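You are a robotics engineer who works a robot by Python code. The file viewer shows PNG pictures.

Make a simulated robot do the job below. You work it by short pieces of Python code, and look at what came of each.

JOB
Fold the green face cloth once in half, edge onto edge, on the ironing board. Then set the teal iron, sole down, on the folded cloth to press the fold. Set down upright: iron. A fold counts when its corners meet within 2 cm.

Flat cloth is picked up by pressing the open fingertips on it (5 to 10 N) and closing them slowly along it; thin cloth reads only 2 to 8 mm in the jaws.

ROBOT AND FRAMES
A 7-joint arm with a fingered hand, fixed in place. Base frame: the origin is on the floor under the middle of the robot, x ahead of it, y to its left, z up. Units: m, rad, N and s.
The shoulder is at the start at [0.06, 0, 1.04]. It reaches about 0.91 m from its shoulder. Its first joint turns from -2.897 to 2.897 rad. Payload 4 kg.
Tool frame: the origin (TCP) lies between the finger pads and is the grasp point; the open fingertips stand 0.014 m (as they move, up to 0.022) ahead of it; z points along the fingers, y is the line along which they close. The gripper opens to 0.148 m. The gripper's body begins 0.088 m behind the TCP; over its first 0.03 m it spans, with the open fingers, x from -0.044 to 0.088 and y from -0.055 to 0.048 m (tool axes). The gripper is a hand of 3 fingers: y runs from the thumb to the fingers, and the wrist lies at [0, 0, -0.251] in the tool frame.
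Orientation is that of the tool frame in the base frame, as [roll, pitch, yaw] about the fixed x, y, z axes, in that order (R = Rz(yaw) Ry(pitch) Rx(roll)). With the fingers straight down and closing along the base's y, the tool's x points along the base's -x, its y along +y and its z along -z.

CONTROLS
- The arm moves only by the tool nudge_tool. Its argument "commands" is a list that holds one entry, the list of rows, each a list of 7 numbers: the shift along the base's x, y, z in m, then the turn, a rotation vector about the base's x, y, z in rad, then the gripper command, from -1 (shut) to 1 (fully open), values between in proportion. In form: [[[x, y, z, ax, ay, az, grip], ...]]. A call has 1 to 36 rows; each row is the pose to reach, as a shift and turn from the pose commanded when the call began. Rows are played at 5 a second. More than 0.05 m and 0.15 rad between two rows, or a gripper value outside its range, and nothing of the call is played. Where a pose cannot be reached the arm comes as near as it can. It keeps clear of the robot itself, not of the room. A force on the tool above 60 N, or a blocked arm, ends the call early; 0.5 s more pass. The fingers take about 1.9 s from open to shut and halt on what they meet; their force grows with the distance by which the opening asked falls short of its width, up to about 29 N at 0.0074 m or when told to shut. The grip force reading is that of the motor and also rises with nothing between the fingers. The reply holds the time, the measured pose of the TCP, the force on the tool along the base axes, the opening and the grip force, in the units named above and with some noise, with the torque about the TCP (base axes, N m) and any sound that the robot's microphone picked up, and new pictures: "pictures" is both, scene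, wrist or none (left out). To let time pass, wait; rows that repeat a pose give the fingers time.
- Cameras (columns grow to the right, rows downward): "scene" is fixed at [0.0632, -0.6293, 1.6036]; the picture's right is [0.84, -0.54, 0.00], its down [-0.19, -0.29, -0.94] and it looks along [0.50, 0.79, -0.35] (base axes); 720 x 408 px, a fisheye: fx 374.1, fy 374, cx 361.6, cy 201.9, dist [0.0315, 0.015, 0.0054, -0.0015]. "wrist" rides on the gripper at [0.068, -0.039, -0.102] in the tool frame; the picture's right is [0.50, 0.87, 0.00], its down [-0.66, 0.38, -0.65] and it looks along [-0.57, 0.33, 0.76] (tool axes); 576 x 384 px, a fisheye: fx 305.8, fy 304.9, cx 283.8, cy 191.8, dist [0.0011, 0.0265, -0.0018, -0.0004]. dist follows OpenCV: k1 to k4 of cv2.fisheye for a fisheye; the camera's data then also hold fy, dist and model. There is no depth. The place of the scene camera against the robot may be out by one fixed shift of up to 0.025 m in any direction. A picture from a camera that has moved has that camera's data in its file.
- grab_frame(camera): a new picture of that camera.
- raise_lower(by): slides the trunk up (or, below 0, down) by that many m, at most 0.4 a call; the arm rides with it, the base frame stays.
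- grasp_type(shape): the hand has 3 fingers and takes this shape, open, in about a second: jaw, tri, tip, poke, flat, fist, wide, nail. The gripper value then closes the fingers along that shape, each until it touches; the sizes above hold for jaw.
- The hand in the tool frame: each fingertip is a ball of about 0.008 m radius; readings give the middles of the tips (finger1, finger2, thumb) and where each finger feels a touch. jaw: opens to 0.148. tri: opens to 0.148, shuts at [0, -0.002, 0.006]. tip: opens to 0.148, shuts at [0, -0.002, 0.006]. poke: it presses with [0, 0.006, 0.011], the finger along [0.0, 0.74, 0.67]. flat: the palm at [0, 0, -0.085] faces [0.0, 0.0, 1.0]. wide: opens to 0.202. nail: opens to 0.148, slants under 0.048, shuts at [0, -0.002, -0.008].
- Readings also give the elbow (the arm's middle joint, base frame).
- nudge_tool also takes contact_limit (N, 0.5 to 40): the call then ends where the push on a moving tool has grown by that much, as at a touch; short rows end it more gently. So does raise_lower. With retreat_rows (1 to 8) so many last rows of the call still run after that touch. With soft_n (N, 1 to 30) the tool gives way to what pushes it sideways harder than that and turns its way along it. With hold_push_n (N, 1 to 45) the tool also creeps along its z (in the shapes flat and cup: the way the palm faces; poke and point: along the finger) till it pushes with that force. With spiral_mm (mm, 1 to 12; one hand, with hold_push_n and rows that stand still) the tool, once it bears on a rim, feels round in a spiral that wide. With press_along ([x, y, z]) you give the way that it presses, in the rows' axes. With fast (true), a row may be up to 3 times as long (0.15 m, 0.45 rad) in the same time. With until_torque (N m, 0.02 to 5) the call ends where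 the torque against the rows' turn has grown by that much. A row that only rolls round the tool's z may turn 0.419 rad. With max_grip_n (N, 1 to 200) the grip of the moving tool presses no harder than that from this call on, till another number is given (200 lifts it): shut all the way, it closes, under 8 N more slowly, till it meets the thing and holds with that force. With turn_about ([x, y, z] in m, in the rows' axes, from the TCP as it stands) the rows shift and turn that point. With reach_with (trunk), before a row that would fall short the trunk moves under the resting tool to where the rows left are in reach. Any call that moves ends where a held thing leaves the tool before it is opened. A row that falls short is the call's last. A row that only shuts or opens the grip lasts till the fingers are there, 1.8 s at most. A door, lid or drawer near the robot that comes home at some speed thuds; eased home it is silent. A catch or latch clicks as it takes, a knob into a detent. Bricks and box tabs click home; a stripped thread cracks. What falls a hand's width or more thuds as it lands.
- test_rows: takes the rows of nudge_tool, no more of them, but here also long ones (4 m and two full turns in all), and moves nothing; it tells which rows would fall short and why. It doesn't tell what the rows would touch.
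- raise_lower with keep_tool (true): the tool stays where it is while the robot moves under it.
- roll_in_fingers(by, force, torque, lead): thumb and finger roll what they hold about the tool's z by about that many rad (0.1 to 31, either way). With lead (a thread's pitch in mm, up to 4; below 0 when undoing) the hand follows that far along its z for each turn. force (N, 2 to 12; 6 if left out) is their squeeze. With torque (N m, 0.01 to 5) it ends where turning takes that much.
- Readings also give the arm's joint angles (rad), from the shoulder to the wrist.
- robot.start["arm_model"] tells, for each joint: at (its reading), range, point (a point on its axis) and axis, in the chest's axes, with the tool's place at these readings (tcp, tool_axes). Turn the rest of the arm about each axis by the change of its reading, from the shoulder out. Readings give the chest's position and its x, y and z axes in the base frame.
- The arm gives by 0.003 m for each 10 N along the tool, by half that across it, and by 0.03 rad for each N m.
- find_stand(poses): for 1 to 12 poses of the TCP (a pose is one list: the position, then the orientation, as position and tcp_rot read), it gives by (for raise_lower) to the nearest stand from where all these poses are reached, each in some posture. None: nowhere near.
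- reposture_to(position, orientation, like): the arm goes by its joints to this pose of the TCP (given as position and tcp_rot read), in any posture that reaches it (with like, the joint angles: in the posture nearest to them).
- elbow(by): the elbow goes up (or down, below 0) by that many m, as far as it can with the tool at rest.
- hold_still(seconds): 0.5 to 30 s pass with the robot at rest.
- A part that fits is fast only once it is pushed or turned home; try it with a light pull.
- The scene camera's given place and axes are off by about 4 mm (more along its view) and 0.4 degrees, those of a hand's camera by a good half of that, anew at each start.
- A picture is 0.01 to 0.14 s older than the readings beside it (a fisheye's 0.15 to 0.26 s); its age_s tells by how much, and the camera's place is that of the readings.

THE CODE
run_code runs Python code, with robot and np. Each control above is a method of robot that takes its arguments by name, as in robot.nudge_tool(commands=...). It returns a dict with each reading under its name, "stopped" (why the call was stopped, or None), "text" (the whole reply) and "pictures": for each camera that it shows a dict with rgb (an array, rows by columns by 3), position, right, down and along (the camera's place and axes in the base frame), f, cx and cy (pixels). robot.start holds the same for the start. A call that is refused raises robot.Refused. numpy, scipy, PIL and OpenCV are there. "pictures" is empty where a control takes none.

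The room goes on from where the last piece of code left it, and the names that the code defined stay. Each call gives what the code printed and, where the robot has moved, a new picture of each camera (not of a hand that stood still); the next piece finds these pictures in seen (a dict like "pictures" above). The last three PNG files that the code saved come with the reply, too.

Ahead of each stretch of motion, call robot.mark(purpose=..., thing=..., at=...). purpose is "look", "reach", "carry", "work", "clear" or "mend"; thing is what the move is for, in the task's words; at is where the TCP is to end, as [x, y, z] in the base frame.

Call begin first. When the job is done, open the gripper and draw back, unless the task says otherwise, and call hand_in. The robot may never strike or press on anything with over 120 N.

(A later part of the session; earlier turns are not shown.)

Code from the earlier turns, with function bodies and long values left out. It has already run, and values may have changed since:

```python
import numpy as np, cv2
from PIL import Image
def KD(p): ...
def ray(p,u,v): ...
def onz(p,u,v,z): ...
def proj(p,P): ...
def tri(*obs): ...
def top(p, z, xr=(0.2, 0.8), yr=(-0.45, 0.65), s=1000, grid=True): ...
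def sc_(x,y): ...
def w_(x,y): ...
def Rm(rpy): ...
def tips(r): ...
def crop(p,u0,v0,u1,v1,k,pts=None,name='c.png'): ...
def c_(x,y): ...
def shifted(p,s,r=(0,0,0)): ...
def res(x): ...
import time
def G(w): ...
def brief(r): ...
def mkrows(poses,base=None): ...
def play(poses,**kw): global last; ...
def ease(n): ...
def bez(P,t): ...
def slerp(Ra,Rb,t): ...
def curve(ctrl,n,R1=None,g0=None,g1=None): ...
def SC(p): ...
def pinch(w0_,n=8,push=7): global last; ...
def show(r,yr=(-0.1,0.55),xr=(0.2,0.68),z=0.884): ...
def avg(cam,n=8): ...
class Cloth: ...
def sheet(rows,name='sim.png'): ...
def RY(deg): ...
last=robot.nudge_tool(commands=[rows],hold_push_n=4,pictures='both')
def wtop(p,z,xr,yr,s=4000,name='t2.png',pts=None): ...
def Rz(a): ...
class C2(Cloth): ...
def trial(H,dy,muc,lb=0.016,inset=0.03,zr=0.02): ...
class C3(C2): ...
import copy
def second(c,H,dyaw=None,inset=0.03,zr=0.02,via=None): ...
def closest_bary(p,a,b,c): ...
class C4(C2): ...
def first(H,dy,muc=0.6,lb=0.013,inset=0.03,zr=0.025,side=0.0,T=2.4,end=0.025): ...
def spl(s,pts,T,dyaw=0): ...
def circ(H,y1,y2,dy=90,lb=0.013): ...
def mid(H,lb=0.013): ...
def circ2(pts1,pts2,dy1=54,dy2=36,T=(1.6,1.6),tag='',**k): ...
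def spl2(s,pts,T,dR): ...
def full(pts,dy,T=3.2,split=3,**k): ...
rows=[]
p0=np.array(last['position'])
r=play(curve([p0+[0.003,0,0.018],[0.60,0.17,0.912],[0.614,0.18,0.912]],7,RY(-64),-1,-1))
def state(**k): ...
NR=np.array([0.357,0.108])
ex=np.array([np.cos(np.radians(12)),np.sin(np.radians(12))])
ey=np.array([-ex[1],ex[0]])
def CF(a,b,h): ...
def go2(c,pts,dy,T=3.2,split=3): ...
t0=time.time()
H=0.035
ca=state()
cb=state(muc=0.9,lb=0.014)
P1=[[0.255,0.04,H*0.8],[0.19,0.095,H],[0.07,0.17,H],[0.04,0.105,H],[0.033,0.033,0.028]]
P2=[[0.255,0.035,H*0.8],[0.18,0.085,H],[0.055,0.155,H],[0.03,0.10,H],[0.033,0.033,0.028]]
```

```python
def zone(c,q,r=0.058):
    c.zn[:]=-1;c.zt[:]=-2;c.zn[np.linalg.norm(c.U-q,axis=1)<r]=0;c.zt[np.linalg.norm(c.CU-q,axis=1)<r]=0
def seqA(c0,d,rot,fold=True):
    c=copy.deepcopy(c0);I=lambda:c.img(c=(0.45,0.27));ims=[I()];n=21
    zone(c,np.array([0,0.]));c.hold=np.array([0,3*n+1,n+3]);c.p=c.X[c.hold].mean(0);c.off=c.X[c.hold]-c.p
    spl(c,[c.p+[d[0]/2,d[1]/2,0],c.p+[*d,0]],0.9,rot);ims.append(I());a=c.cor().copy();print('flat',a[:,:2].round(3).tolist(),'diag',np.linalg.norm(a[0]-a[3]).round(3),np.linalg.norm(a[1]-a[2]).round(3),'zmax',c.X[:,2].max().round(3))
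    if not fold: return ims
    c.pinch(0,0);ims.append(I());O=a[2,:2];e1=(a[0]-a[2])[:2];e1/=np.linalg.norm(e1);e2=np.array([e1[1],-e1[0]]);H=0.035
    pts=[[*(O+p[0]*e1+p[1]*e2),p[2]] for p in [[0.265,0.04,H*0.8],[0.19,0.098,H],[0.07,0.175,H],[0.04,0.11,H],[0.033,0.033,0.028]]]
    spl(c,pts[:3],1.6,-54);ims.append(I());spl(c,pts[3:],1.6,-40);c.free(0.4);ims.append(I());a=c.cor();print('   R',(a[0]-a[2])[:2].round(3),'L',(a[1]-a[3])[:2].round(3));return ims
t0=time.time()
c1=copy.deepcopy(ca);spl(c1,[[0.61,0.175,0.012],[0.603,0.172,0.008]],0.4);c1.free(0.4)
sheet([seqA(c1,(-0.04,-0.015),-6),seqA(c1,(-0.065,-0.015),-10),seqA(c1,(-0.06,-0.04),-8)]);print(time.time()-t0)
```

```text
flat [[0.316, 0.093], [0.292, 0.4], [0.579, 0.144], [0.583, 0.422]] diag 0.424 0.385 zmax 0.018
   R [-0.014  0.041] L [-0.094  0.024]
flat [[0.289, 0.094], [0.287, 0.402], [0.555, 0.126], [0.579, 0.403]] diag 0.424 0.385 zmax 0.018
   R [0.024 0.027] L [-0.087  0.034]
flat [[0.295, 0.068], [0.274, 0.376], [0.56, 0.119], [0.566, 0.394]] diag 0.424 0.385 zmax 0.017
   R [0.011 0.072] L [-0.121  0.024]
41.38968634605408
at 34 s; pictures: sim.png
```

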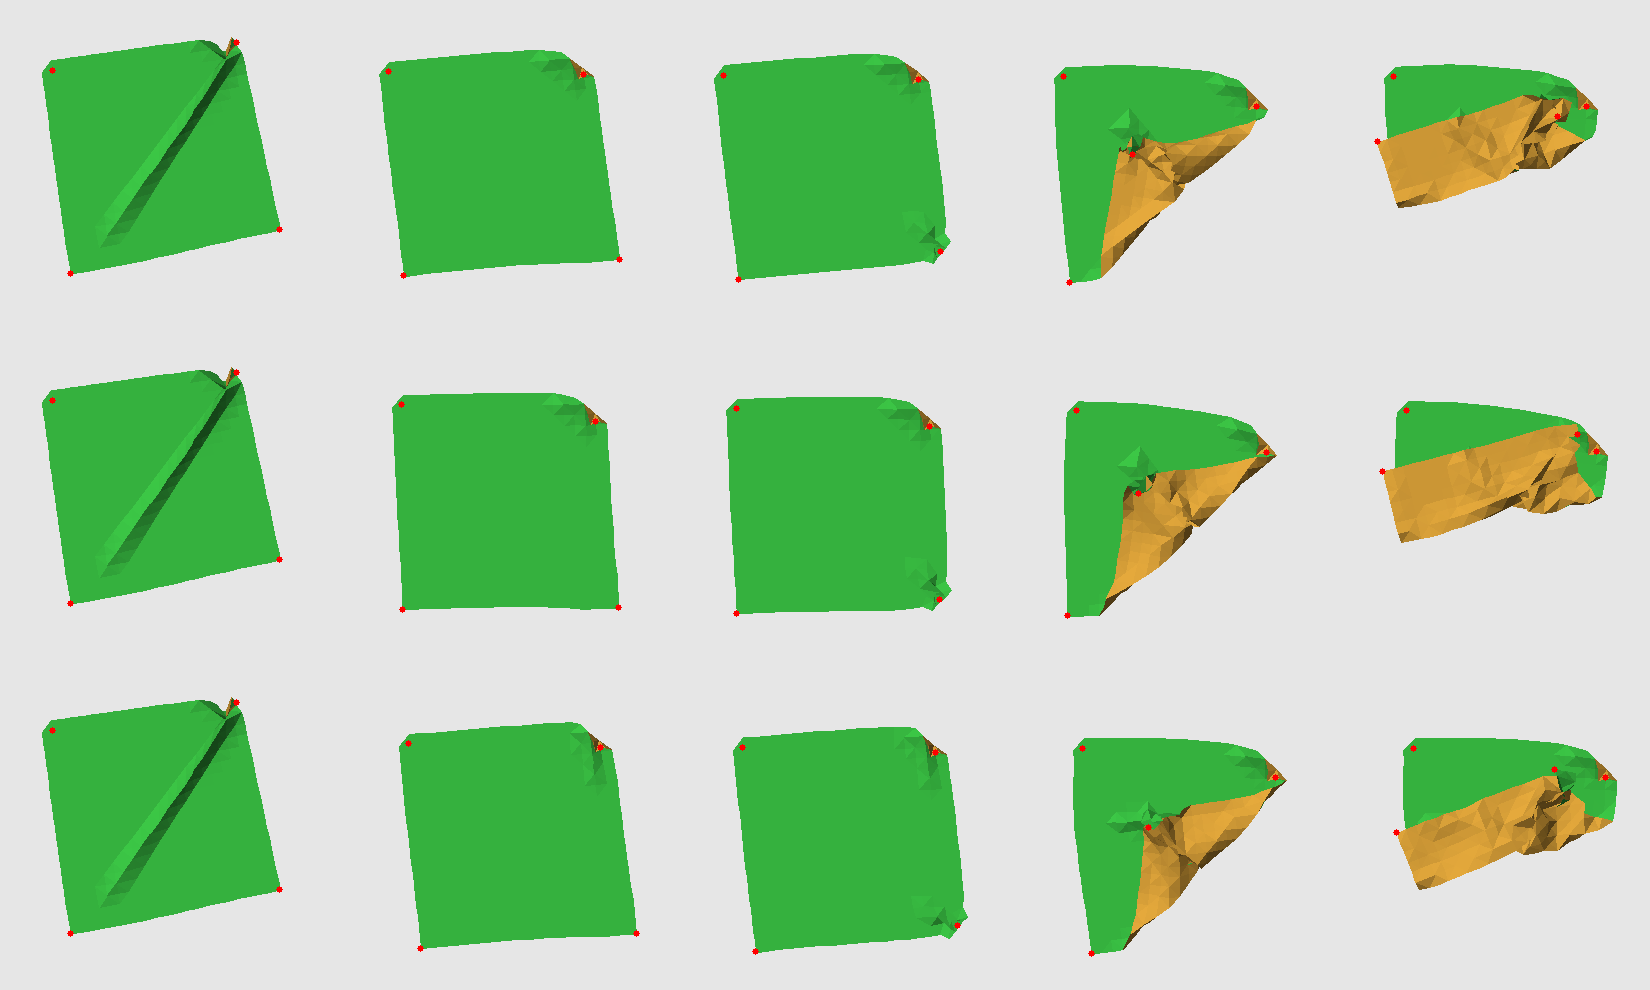

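```python
R=RY(-64);g=G(0.04)
robot.mark(purpose='clear',thing='green face cloth',at=[0.597,0.17,0.896])
ps=[([0.608,0.175,0.906],R,-1),([0.60,0.171,0.90],R,-1),([0.597,0.17,0.896],R,-1)]+[([0.597,0.17,0.896],R,G(0.04*t)) for t in (0.3,0.55,0.8,1.0)]
r=play(ps,pictures='none')
robot.mark(purpose='reach',thing='green face cloth',at=[0.377,0.137,0.93])
r=play(curve([[0.597,0.17,0.985],[0.45,0.15,0.96],[0.377,0.137,0.965],[0.377,0.137,0.93]],14,RY(-34),g,g))
show(r,yr=(0.0,0.55),xr=(0.2,0.68),z=0.883)
wtop(r['pictures']['wrist'],0.883,(0.3,0.68),(0.04,0.3),s=3000,pts=tips(r))
```

```text
{'time': 36.0, 'stopped': None, 'position': [0.5982, 0.1699, 0.8967], 'tcp_rot': [-3.139, 0.0, 2.029], 'force': [0.8, 1.1, 2.1], 'torque': [0.04, 0.04, 0.0], 'gripper_width': 0.0439, 'grasp_force': 23.3}
{'time': 38.0, 'stopped': 'stopped in row 8: the held thing left the tool; the commanded pose is now the measured one', 'position': [0.511, 0.1601, 0.9586], 'tcp_rot': [3.131, 0.003, 2.224], 'force': [0.7, 0.3, 0.1], 'torque': [0.03, -0.01, -0.02], 'gripper_width': 0.0381, 'grasp_force': 0.1}
at 38 s; pictures: scene, wrist, t1.png, c.png, t2.png
```

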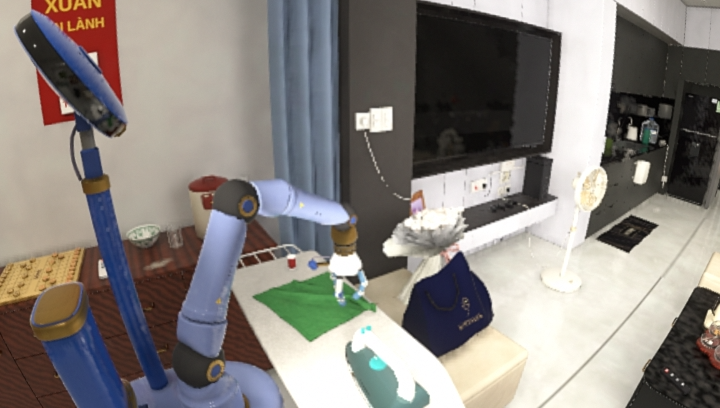

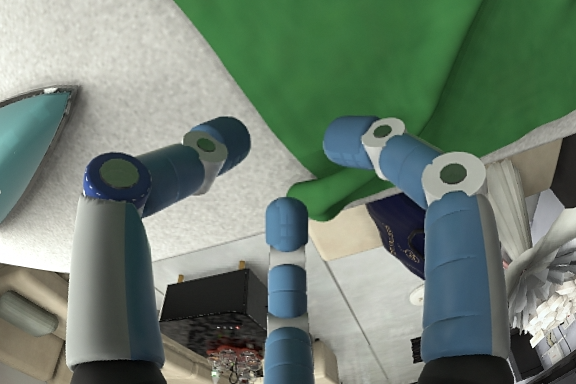

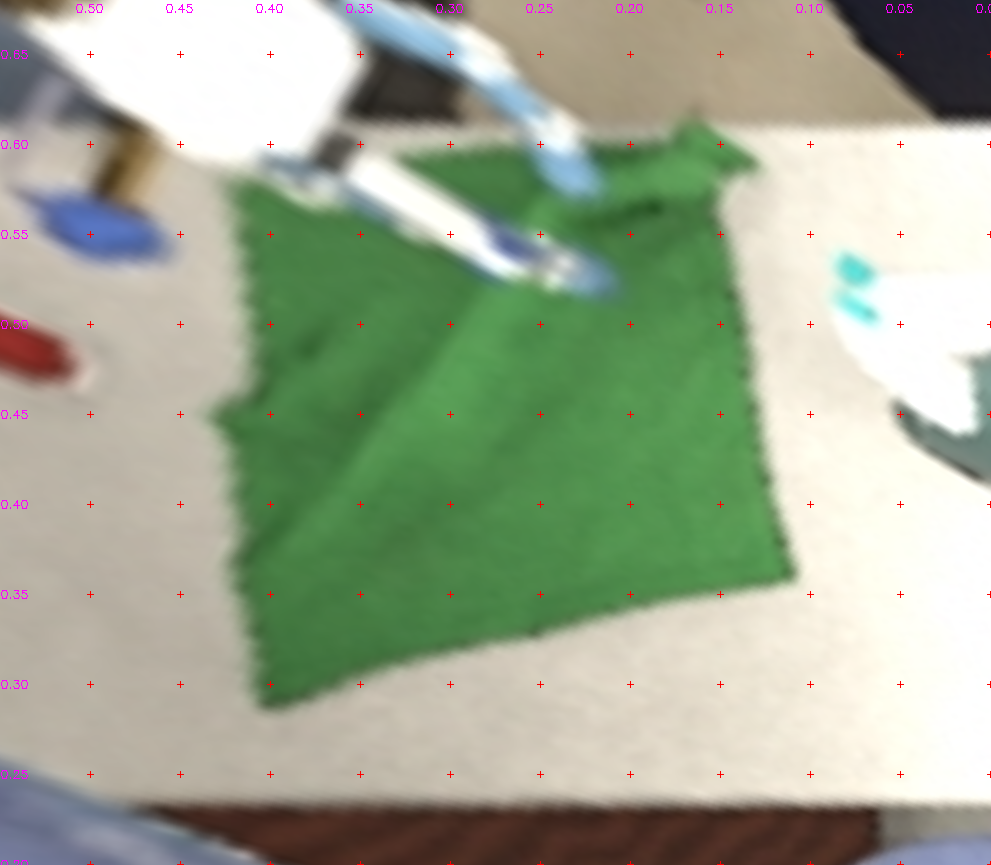

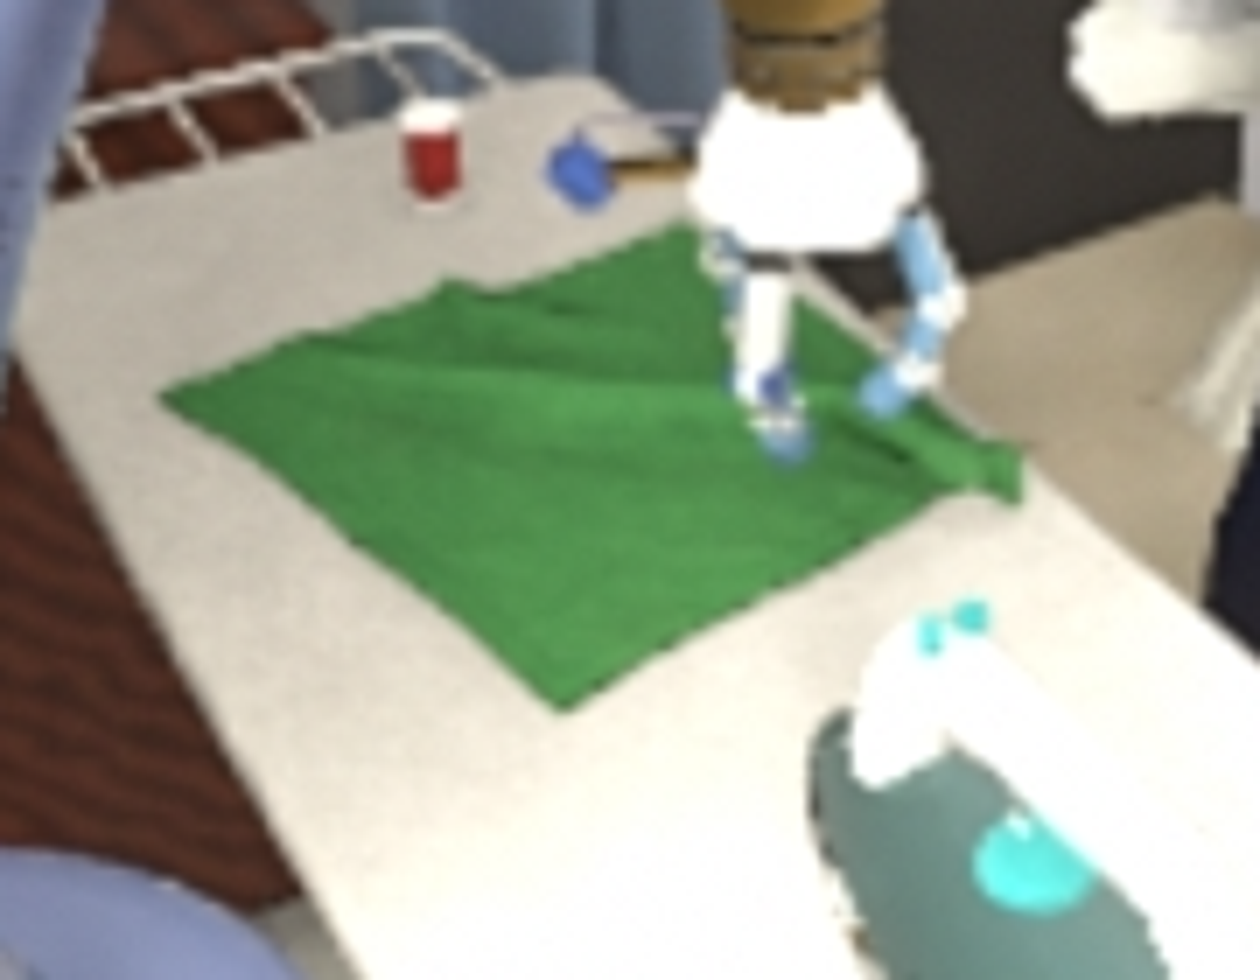

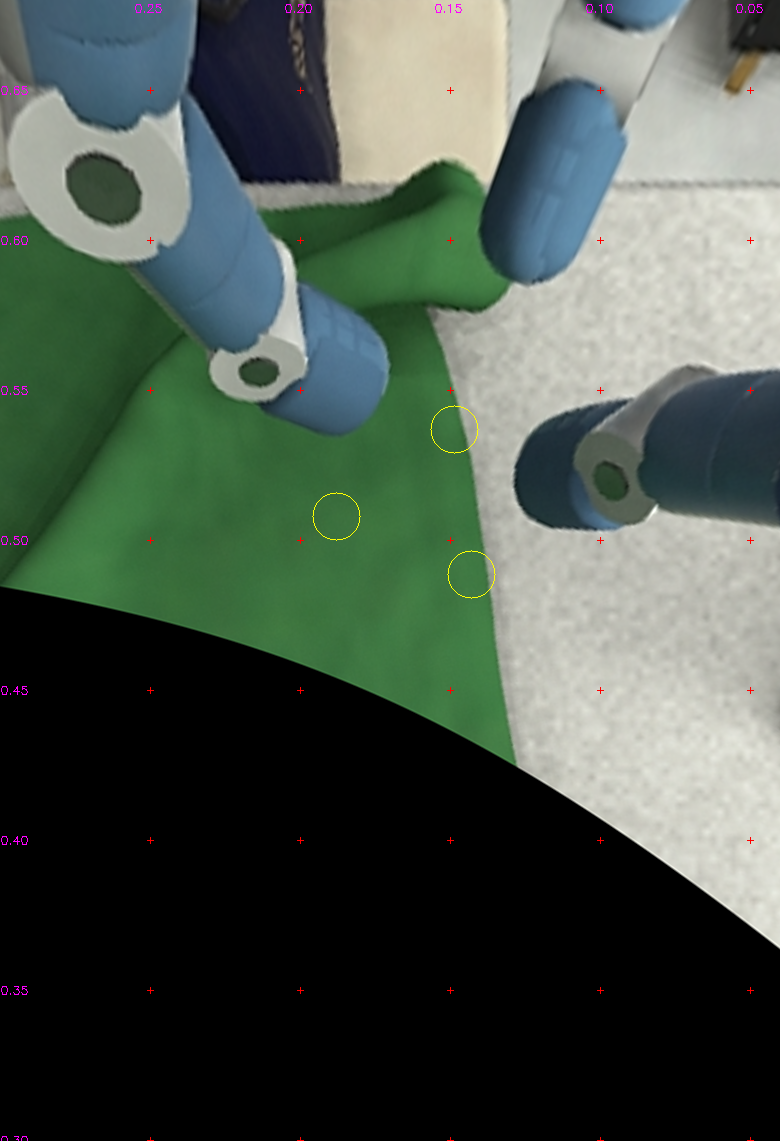

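```python
w3=avg('wrist',4);s3=avg('scene',4)
crop(w3,250,110,450,240,7,name='c.png');crop(s3,335,280,390,325,20,name='t1.png')
print(last['text'])
```

```text
time: 38.0
position: [0.511, 0.1601, 0.9586]
tcp_rot: [3.131, 0.003, 2.224]
force: [0.7, 0.3, 0.1]
torque: [0.03, -0.01, -0.02]
gripper_width: 0.0381
grasp_force: 0.1
shape: jaw
fingertips: [[0.0239, 0.0141, 0.0065], [-0.0249, 0.0136, 0.0058], [0.0, -0.0285, 0.0059]]
joint angles: [-0.531, 0.435, -0.25, 1.644, 0.12, 1.068, -0.407]
elbow: [0.213, 0.0805, 1.3308]
joints allow a turn about the tool's z of: [4.189, -2.793]
trunk travel left (down, up): [-0.475, 0.115]
chest position: [0.0008, 0.0007, 1.0399]
chest axes: [[1.0, -0.0001, 0.0001], [0.0001, 1.0, 0.0], [-0.0001, 0.0, 1.0]]
stopped in row 8: the held thing left the tool; the commanded pose is now the measured one
at 38 s; pictures: c.png, t1.png
```

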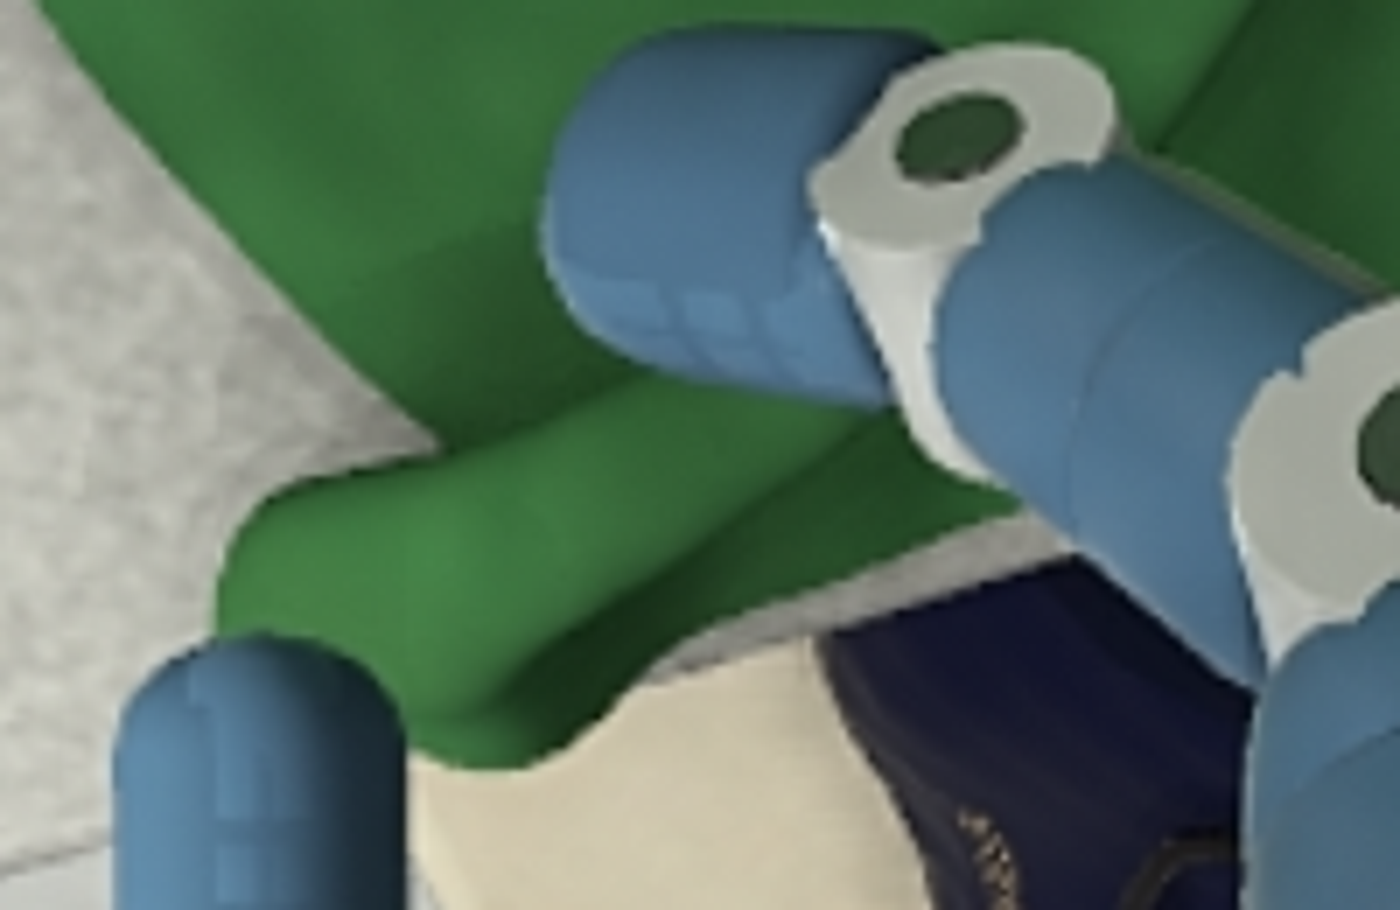

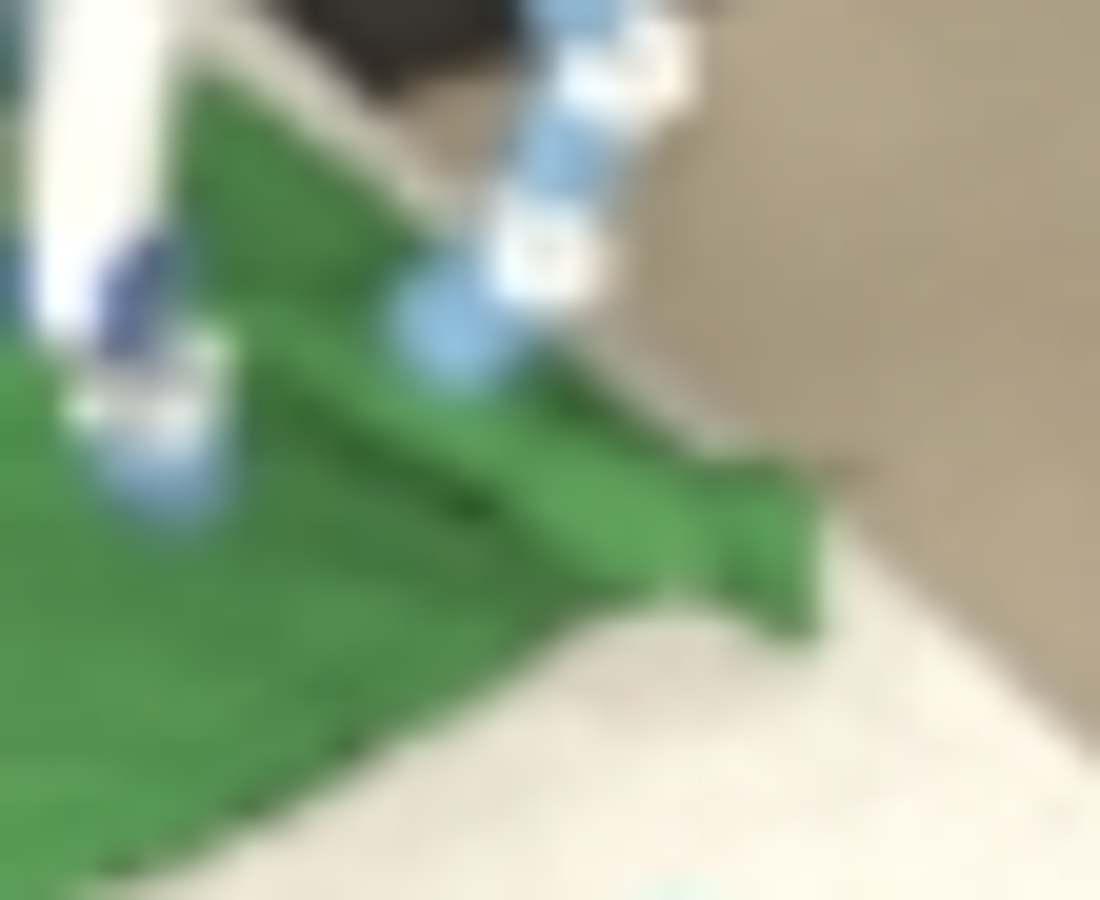

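```python
r=play(curve([[0.42,0.145,0.96],[0.377,0.137,0.96],[0.377,0.137,0.93]],8,RY(-34),g,g))
wtop(r['pictures']['wrist'],0.883,(0.3,0.68),(0.04,0.3),s=3000,pts=tips(r))
```

```text
{'time': 40.4, 'stopped': None, 'position': [0.3737, 0.1375, 0.9293], 'tcp_rot': [3.138, 0.001, 2.552], 'force': [0.5, 0.0, -0.3], 'torque': [-0.01, -0.05, 0.04], 'gripper_width': 0.0387, 'grasp_force': 0.0}
at 40 s; pictures: scene, wrist, t2.png
```

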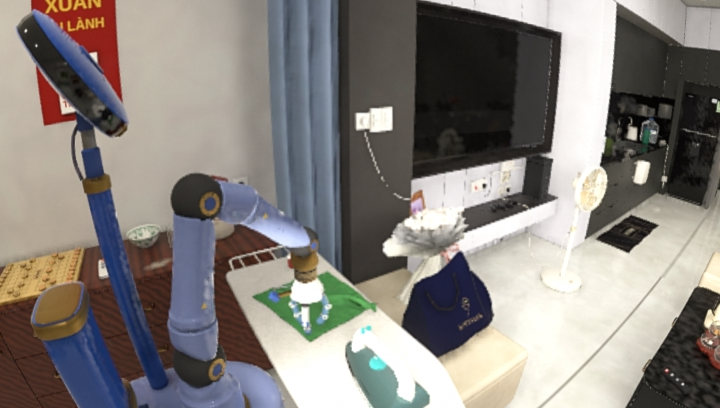

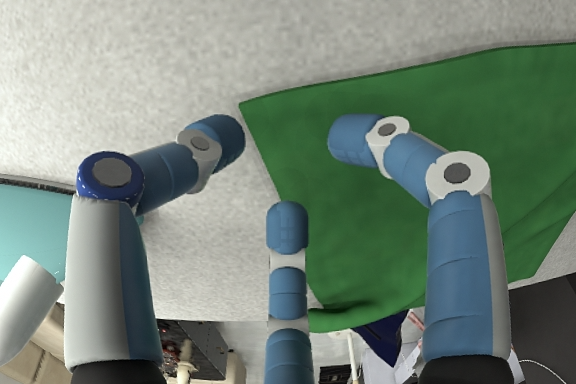

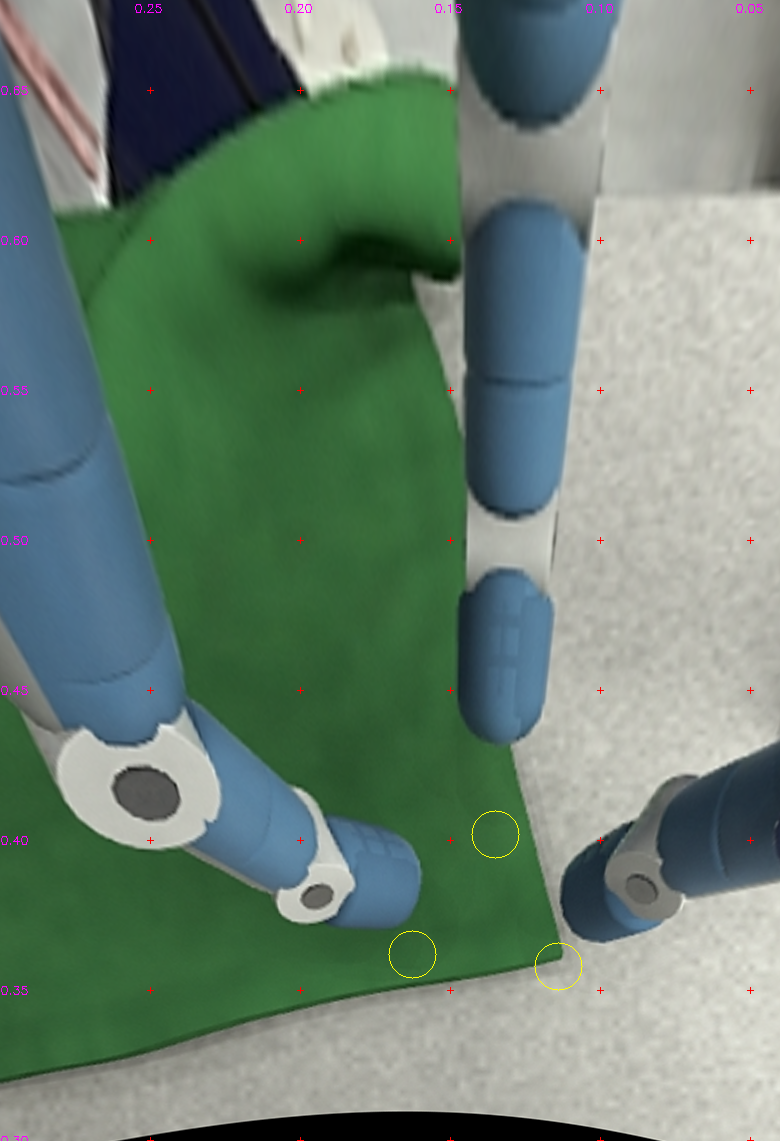

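```python
g=G(0.035);R=RY(-32)
robot.mark(purpose='reach',thing='green face cloth',at=[0.378,0.14,0.897])
r=play([([0.378,0.14,z],R,g) for z in (0.918,0.908,0.902,0.898,0.895,0.892)],contact_limit=3,pictures='wrist')
robot.mark(purpose='work',thing='green face cloth',at=[0.323,0.125,0.896])
rows=[[0,0,0,0,0,0,g]]+[[-0.055*t,-0.015*t,0,0,0,np.radians(-9)*t,g] for t in ease(9)]
last=robot.nudge_tool(commands=[rows],hold_push_n=4.5,pictures='both'); brief(last); r=last
show(r,yr=(0.0,0.55),xr=(0.2,0.68),z=0.883)
```

```text
{'time': 42.7, 'stopped': "stopped in row 6: the force on the tool changed by as much as was asked; the commanded pose now lies on the row's line, as far along as the tool got", 'position': [0.3804, 0.14, 0.8973], 'tcp_rot': [-3.138, 0.002, 2.582], 'force': [-0.1, -0.9, 1.6], 'torque': [0.01, 0.03, 0.0], 'gripper_width': 0.0359, 'grasp_force': 0.1}
{'time': 45.2, 'stopped': None, 'position': [0.3251, 0.1235, 0.896], 'tcp_rot': [-3.14, 0.001, 2.424], 'force': [2.0, 1.6, 4.3], 'torque': [0.06, -0.06, -0.01], 'gripper_width': 0.0326, 'grasp_force': 0.2}
at 45 s; pictures: scene, wrist, t1.png, t2.png, c.png
```

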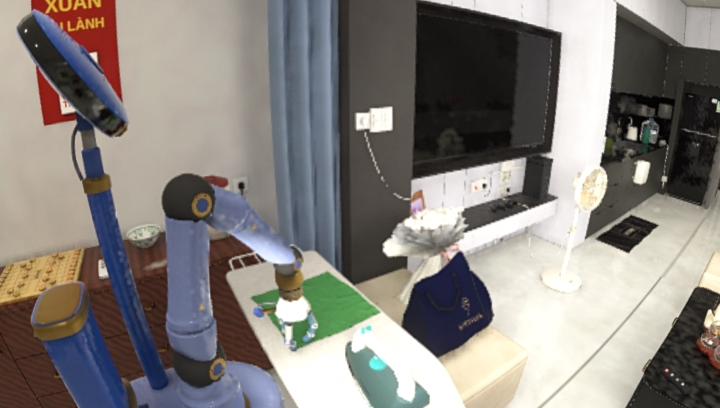

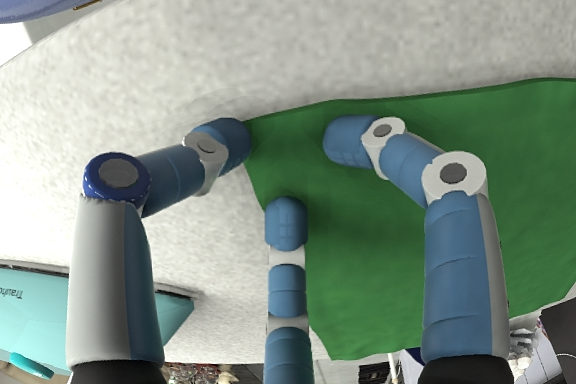

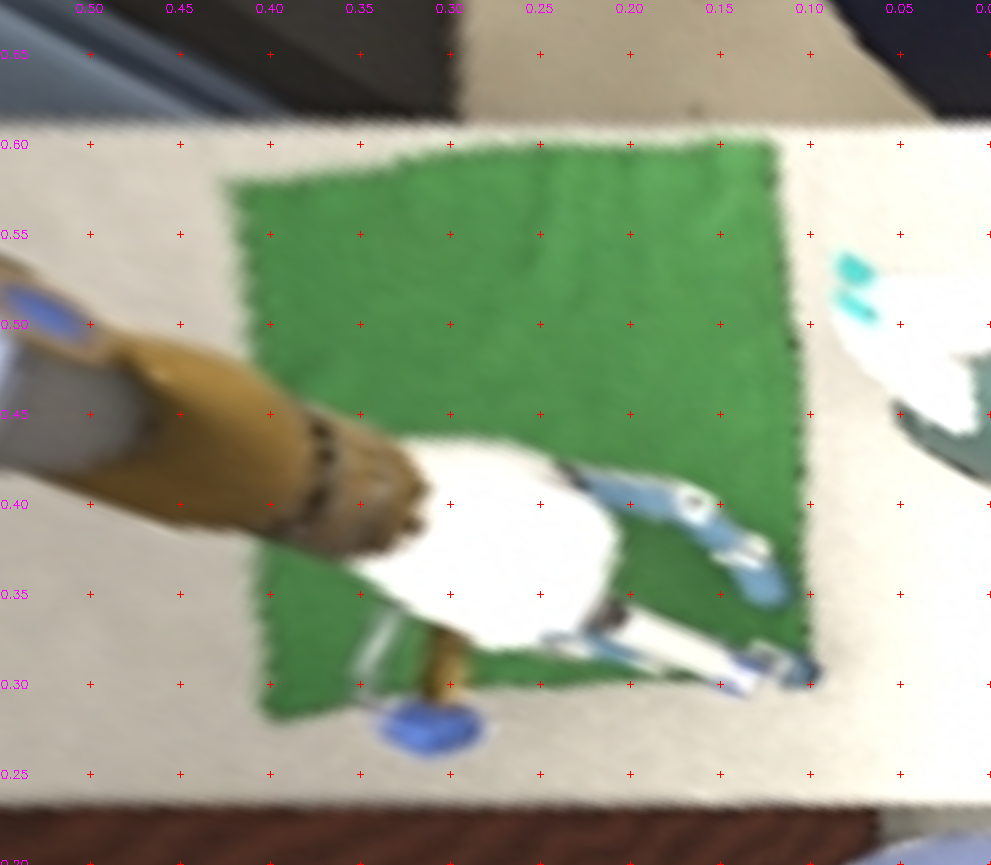

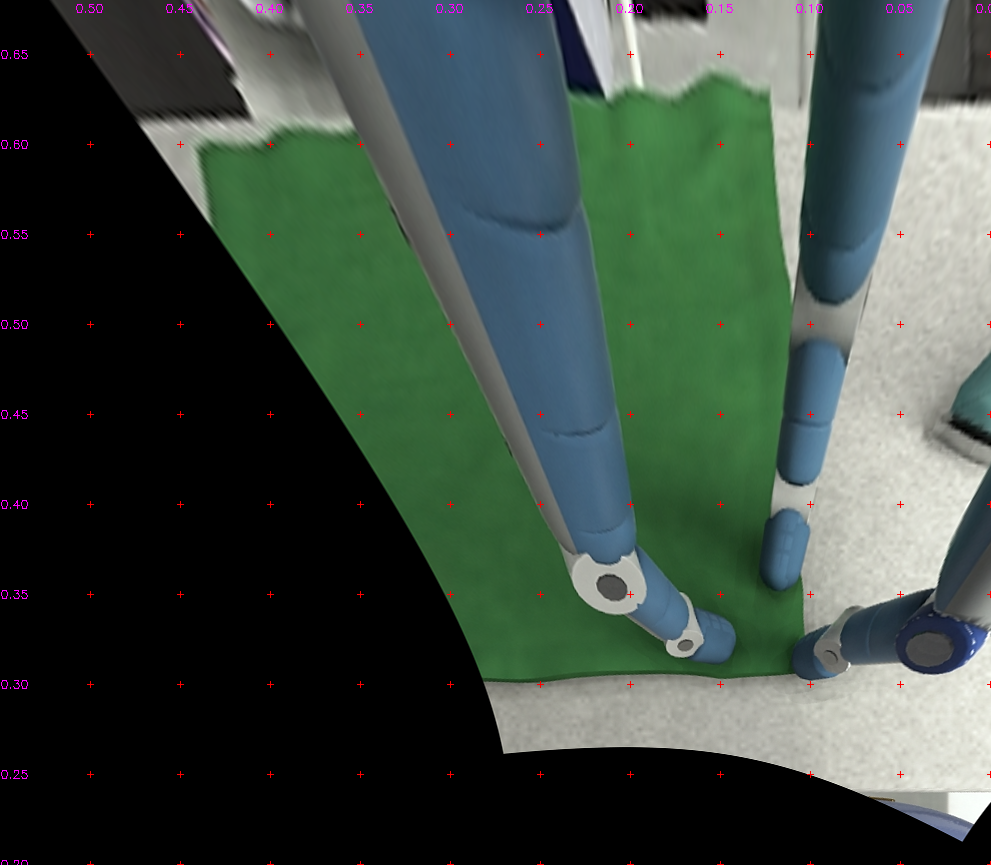

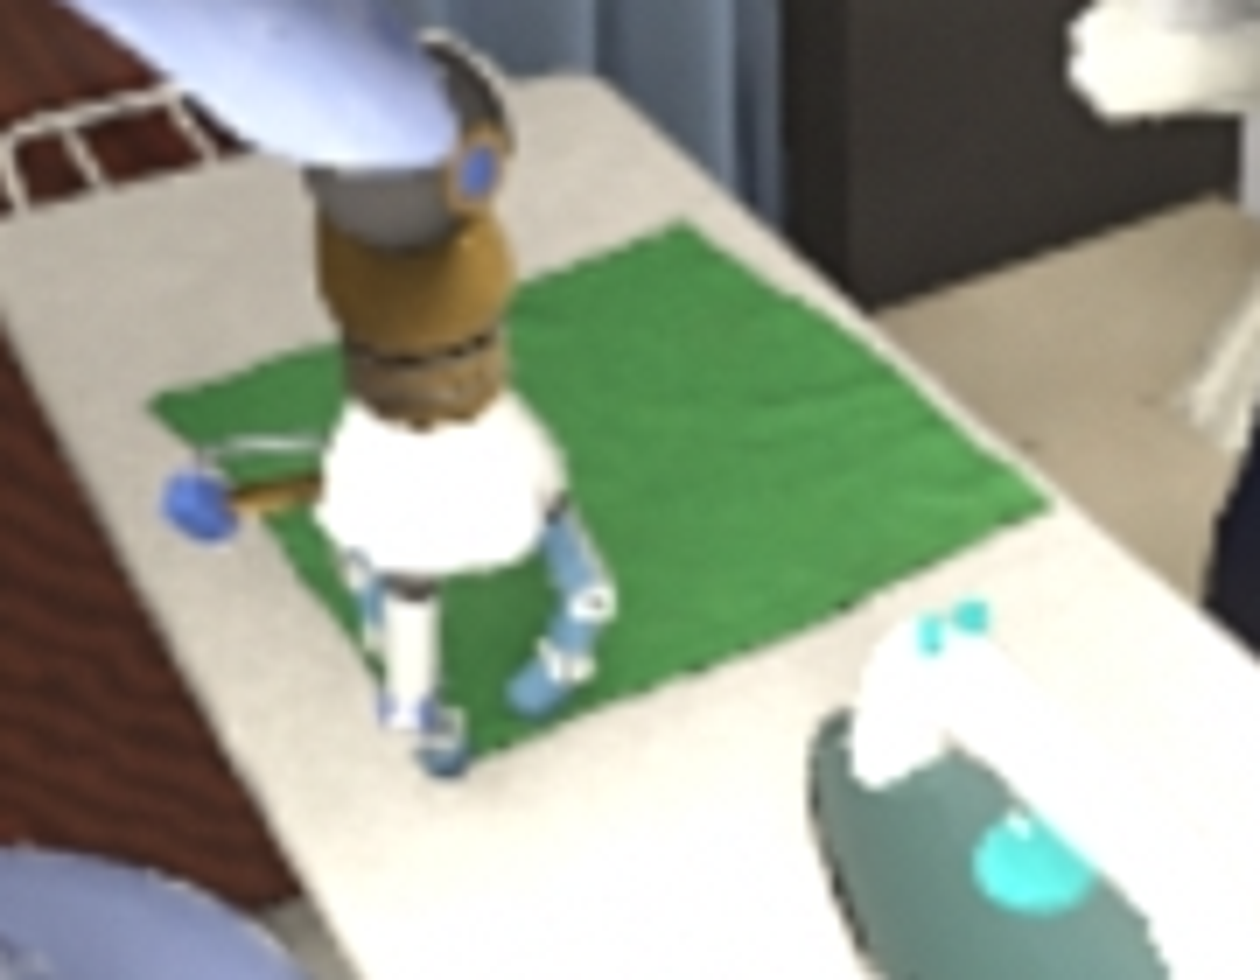

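```python
def ev(pts,dy,T=3.0,img=False,**k):
    kk=dict(n=21,lb=0.012,muc=0.7);kk.update(k);c=C4(**kk);c.pinch(20,0)
    spl(c,pts,T,dy);c.run(lambda t:np.array(pts[-1]),0.1);a=c.cor()
    return (a[3]-a[1])[:2],c
SETS=[dict(lb=0.009,muc=0.7),dict(lb=0.012,muc=1.0),dict(lb=0.011,muc=0.7,shear=0.07)]
def path(a,b,a2,b2,H=0.035,b1=None,a1=0.19):
    b1=0.04+0.33*b if b1 is None else b1
    return [[0.265,0.04,H*0.8],[a1,b1,H],[a,b,H],[a2,b2,H],[0.033,0.033,0.028]]
t0=time.time();rows=[]
for args in [(0.07,0.17,0.04,0.11),(0.05,0.16,0.025,0.10),(0.05,0.19,0.02,0.12),(0.03,0.16,0.01,0.10),(0.07,0.15,0.03,0.11),(0.07,0.17,0.04,0.11,0.035,0.125)]:
    o=[ev(path(*args),94,**k) for k in SETS];print(args,[e.round(3).tolist() for e,c in o],round(time.time()-t0));rows.append([c.img(sz=280) for e,c in o])
sheet([rows[i]+rows[i+1] for i in range(0,len(rows),2)])
```

```text
(0.07, 0.17, 0.04, 0.11) [[0.007, -0.007], [0.018, -0.004], [0.046, -0.011]] 29
(0.05, 0.16, 0.025, 0.1) [[0.0, -0.007], [0.009, -0.005], [0.034, -0.011]] 52
(0.05, 0.19, 0.02, 0.12) [[0.088, -0.02], [0.004, -0.008], [0.031, -0.01]] 69
(0.03, 0.16, 0.01, 0.1) [[0.028, -0.012], [0.001, -0.004], [0.031, -0.009]] 87
(0.07, 0.15, 0.03, 0.11) [[0.036, -0.006], [0.011, -0.005], [0.031, -0.007]] 108
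(0.07, 0.17, 0.04, 0.11, 0.035, 0.125) [[0.007, -0.008], [0.026, -0.006], [0.047, -0.011]] 126
at 45 s; pictures: sim.png
```

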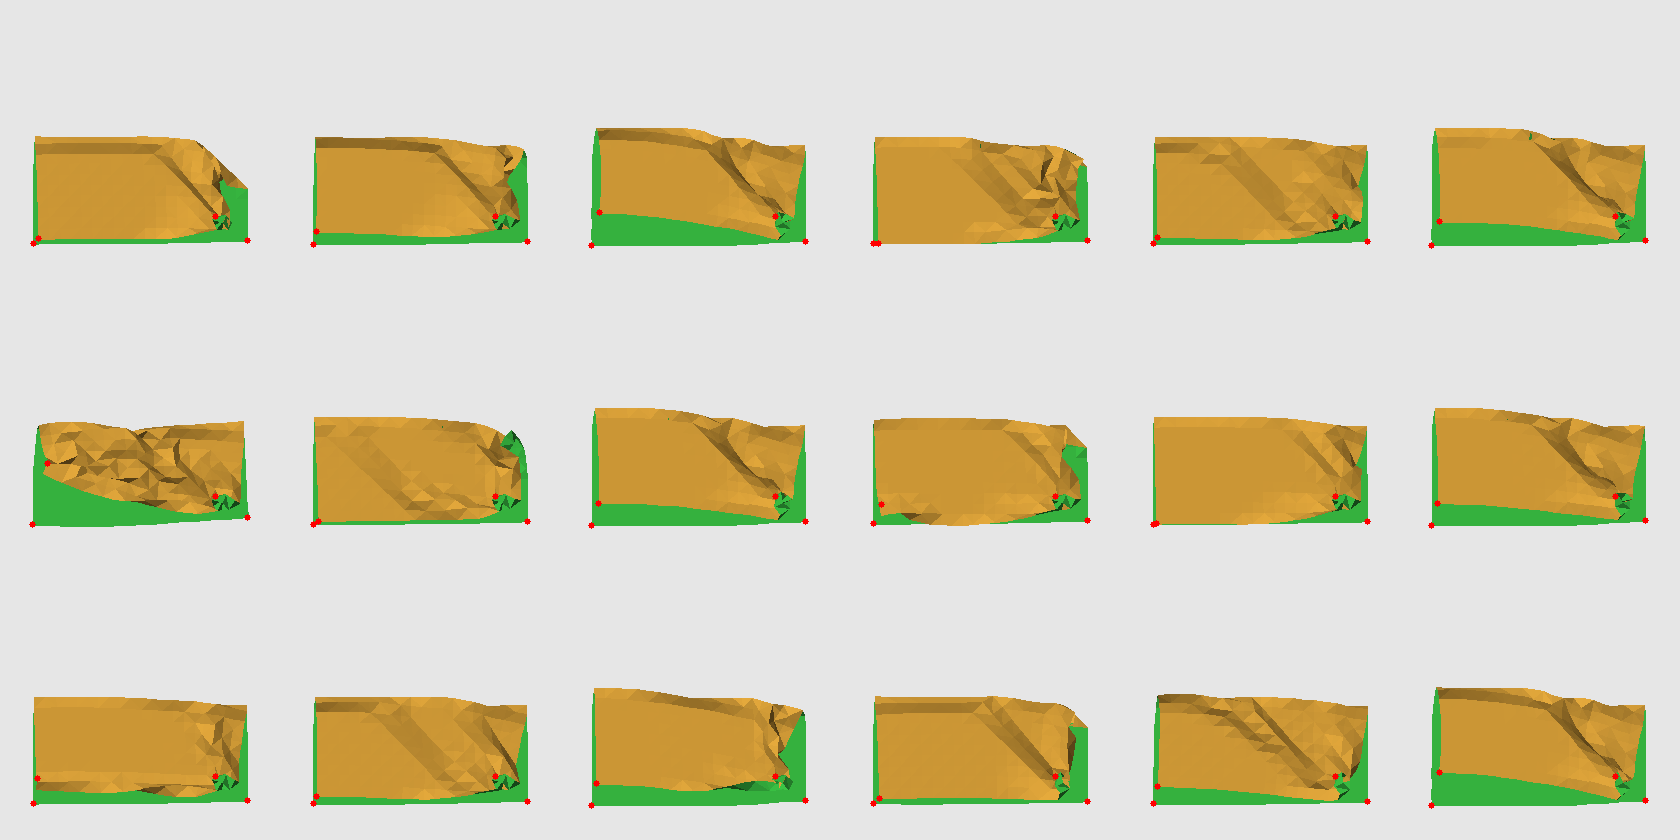

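```python
robot.mark(purpose='reach',thing='green face cloth',at=[0.325,0.124,0.894])
rows=[[0,0,0,0,0,0,G(0.035)]]*2+[[0,0,0,0,0,0,G(0.035*(1-(i+1)/6))] for i in range(6)]+[[0,0,0,0,0,0,-1]]
last=robot.nudge_tool(commands=[rows],hold_push_n=7,pictures='both'); r=last; print(r['text'])
show(r,yr=(0.0,0.55),xr=(0.2,0.68),z=0.883)
Image.fromarray(r['pictures']['wrist']['rgb']).resize((1152,768),Image.LANCZOS).save('c.png')
```

```text
time: 49.0
position: [0.3236, 0.1244, 0.893]
tcp_rot: [-3.136, 0.001, 2.427]
force: [0.4, -1.1, 6.0]
mean force: [0.11, 0.06, 5.82]
torque: [-0.07, 0.04, 0.0]
gripper_width: 0.0149
grasp_force: 29.5
shape: jaw
fingertips: [[0.0063, 0.0028, 0.0009], [-0.0057, 0.0044, 0.0018], [0.0002, -0.0097, 0.0039]]
joint angles: [-0.609, 0.075, -0.175, 2.388, 0.014, 0.686, -0.429]
elbow: [0.1117, 0.0285, 1.3725]
joints allow a turn about the tool's z of: [3.491, -2.618]
trunk travel left (down, up): [-0.475, 0.115]
chest position: [0.0003, 0.0005, 1.0399]
chest axes: [[1.0, 0.0, 0.0003], [0.0, 1.0, 0.0001], [-0.0003, -0.0001, 1.0]]
at 49 s; pictures: scene, wrist, t1.png, t2.png, c.png
```

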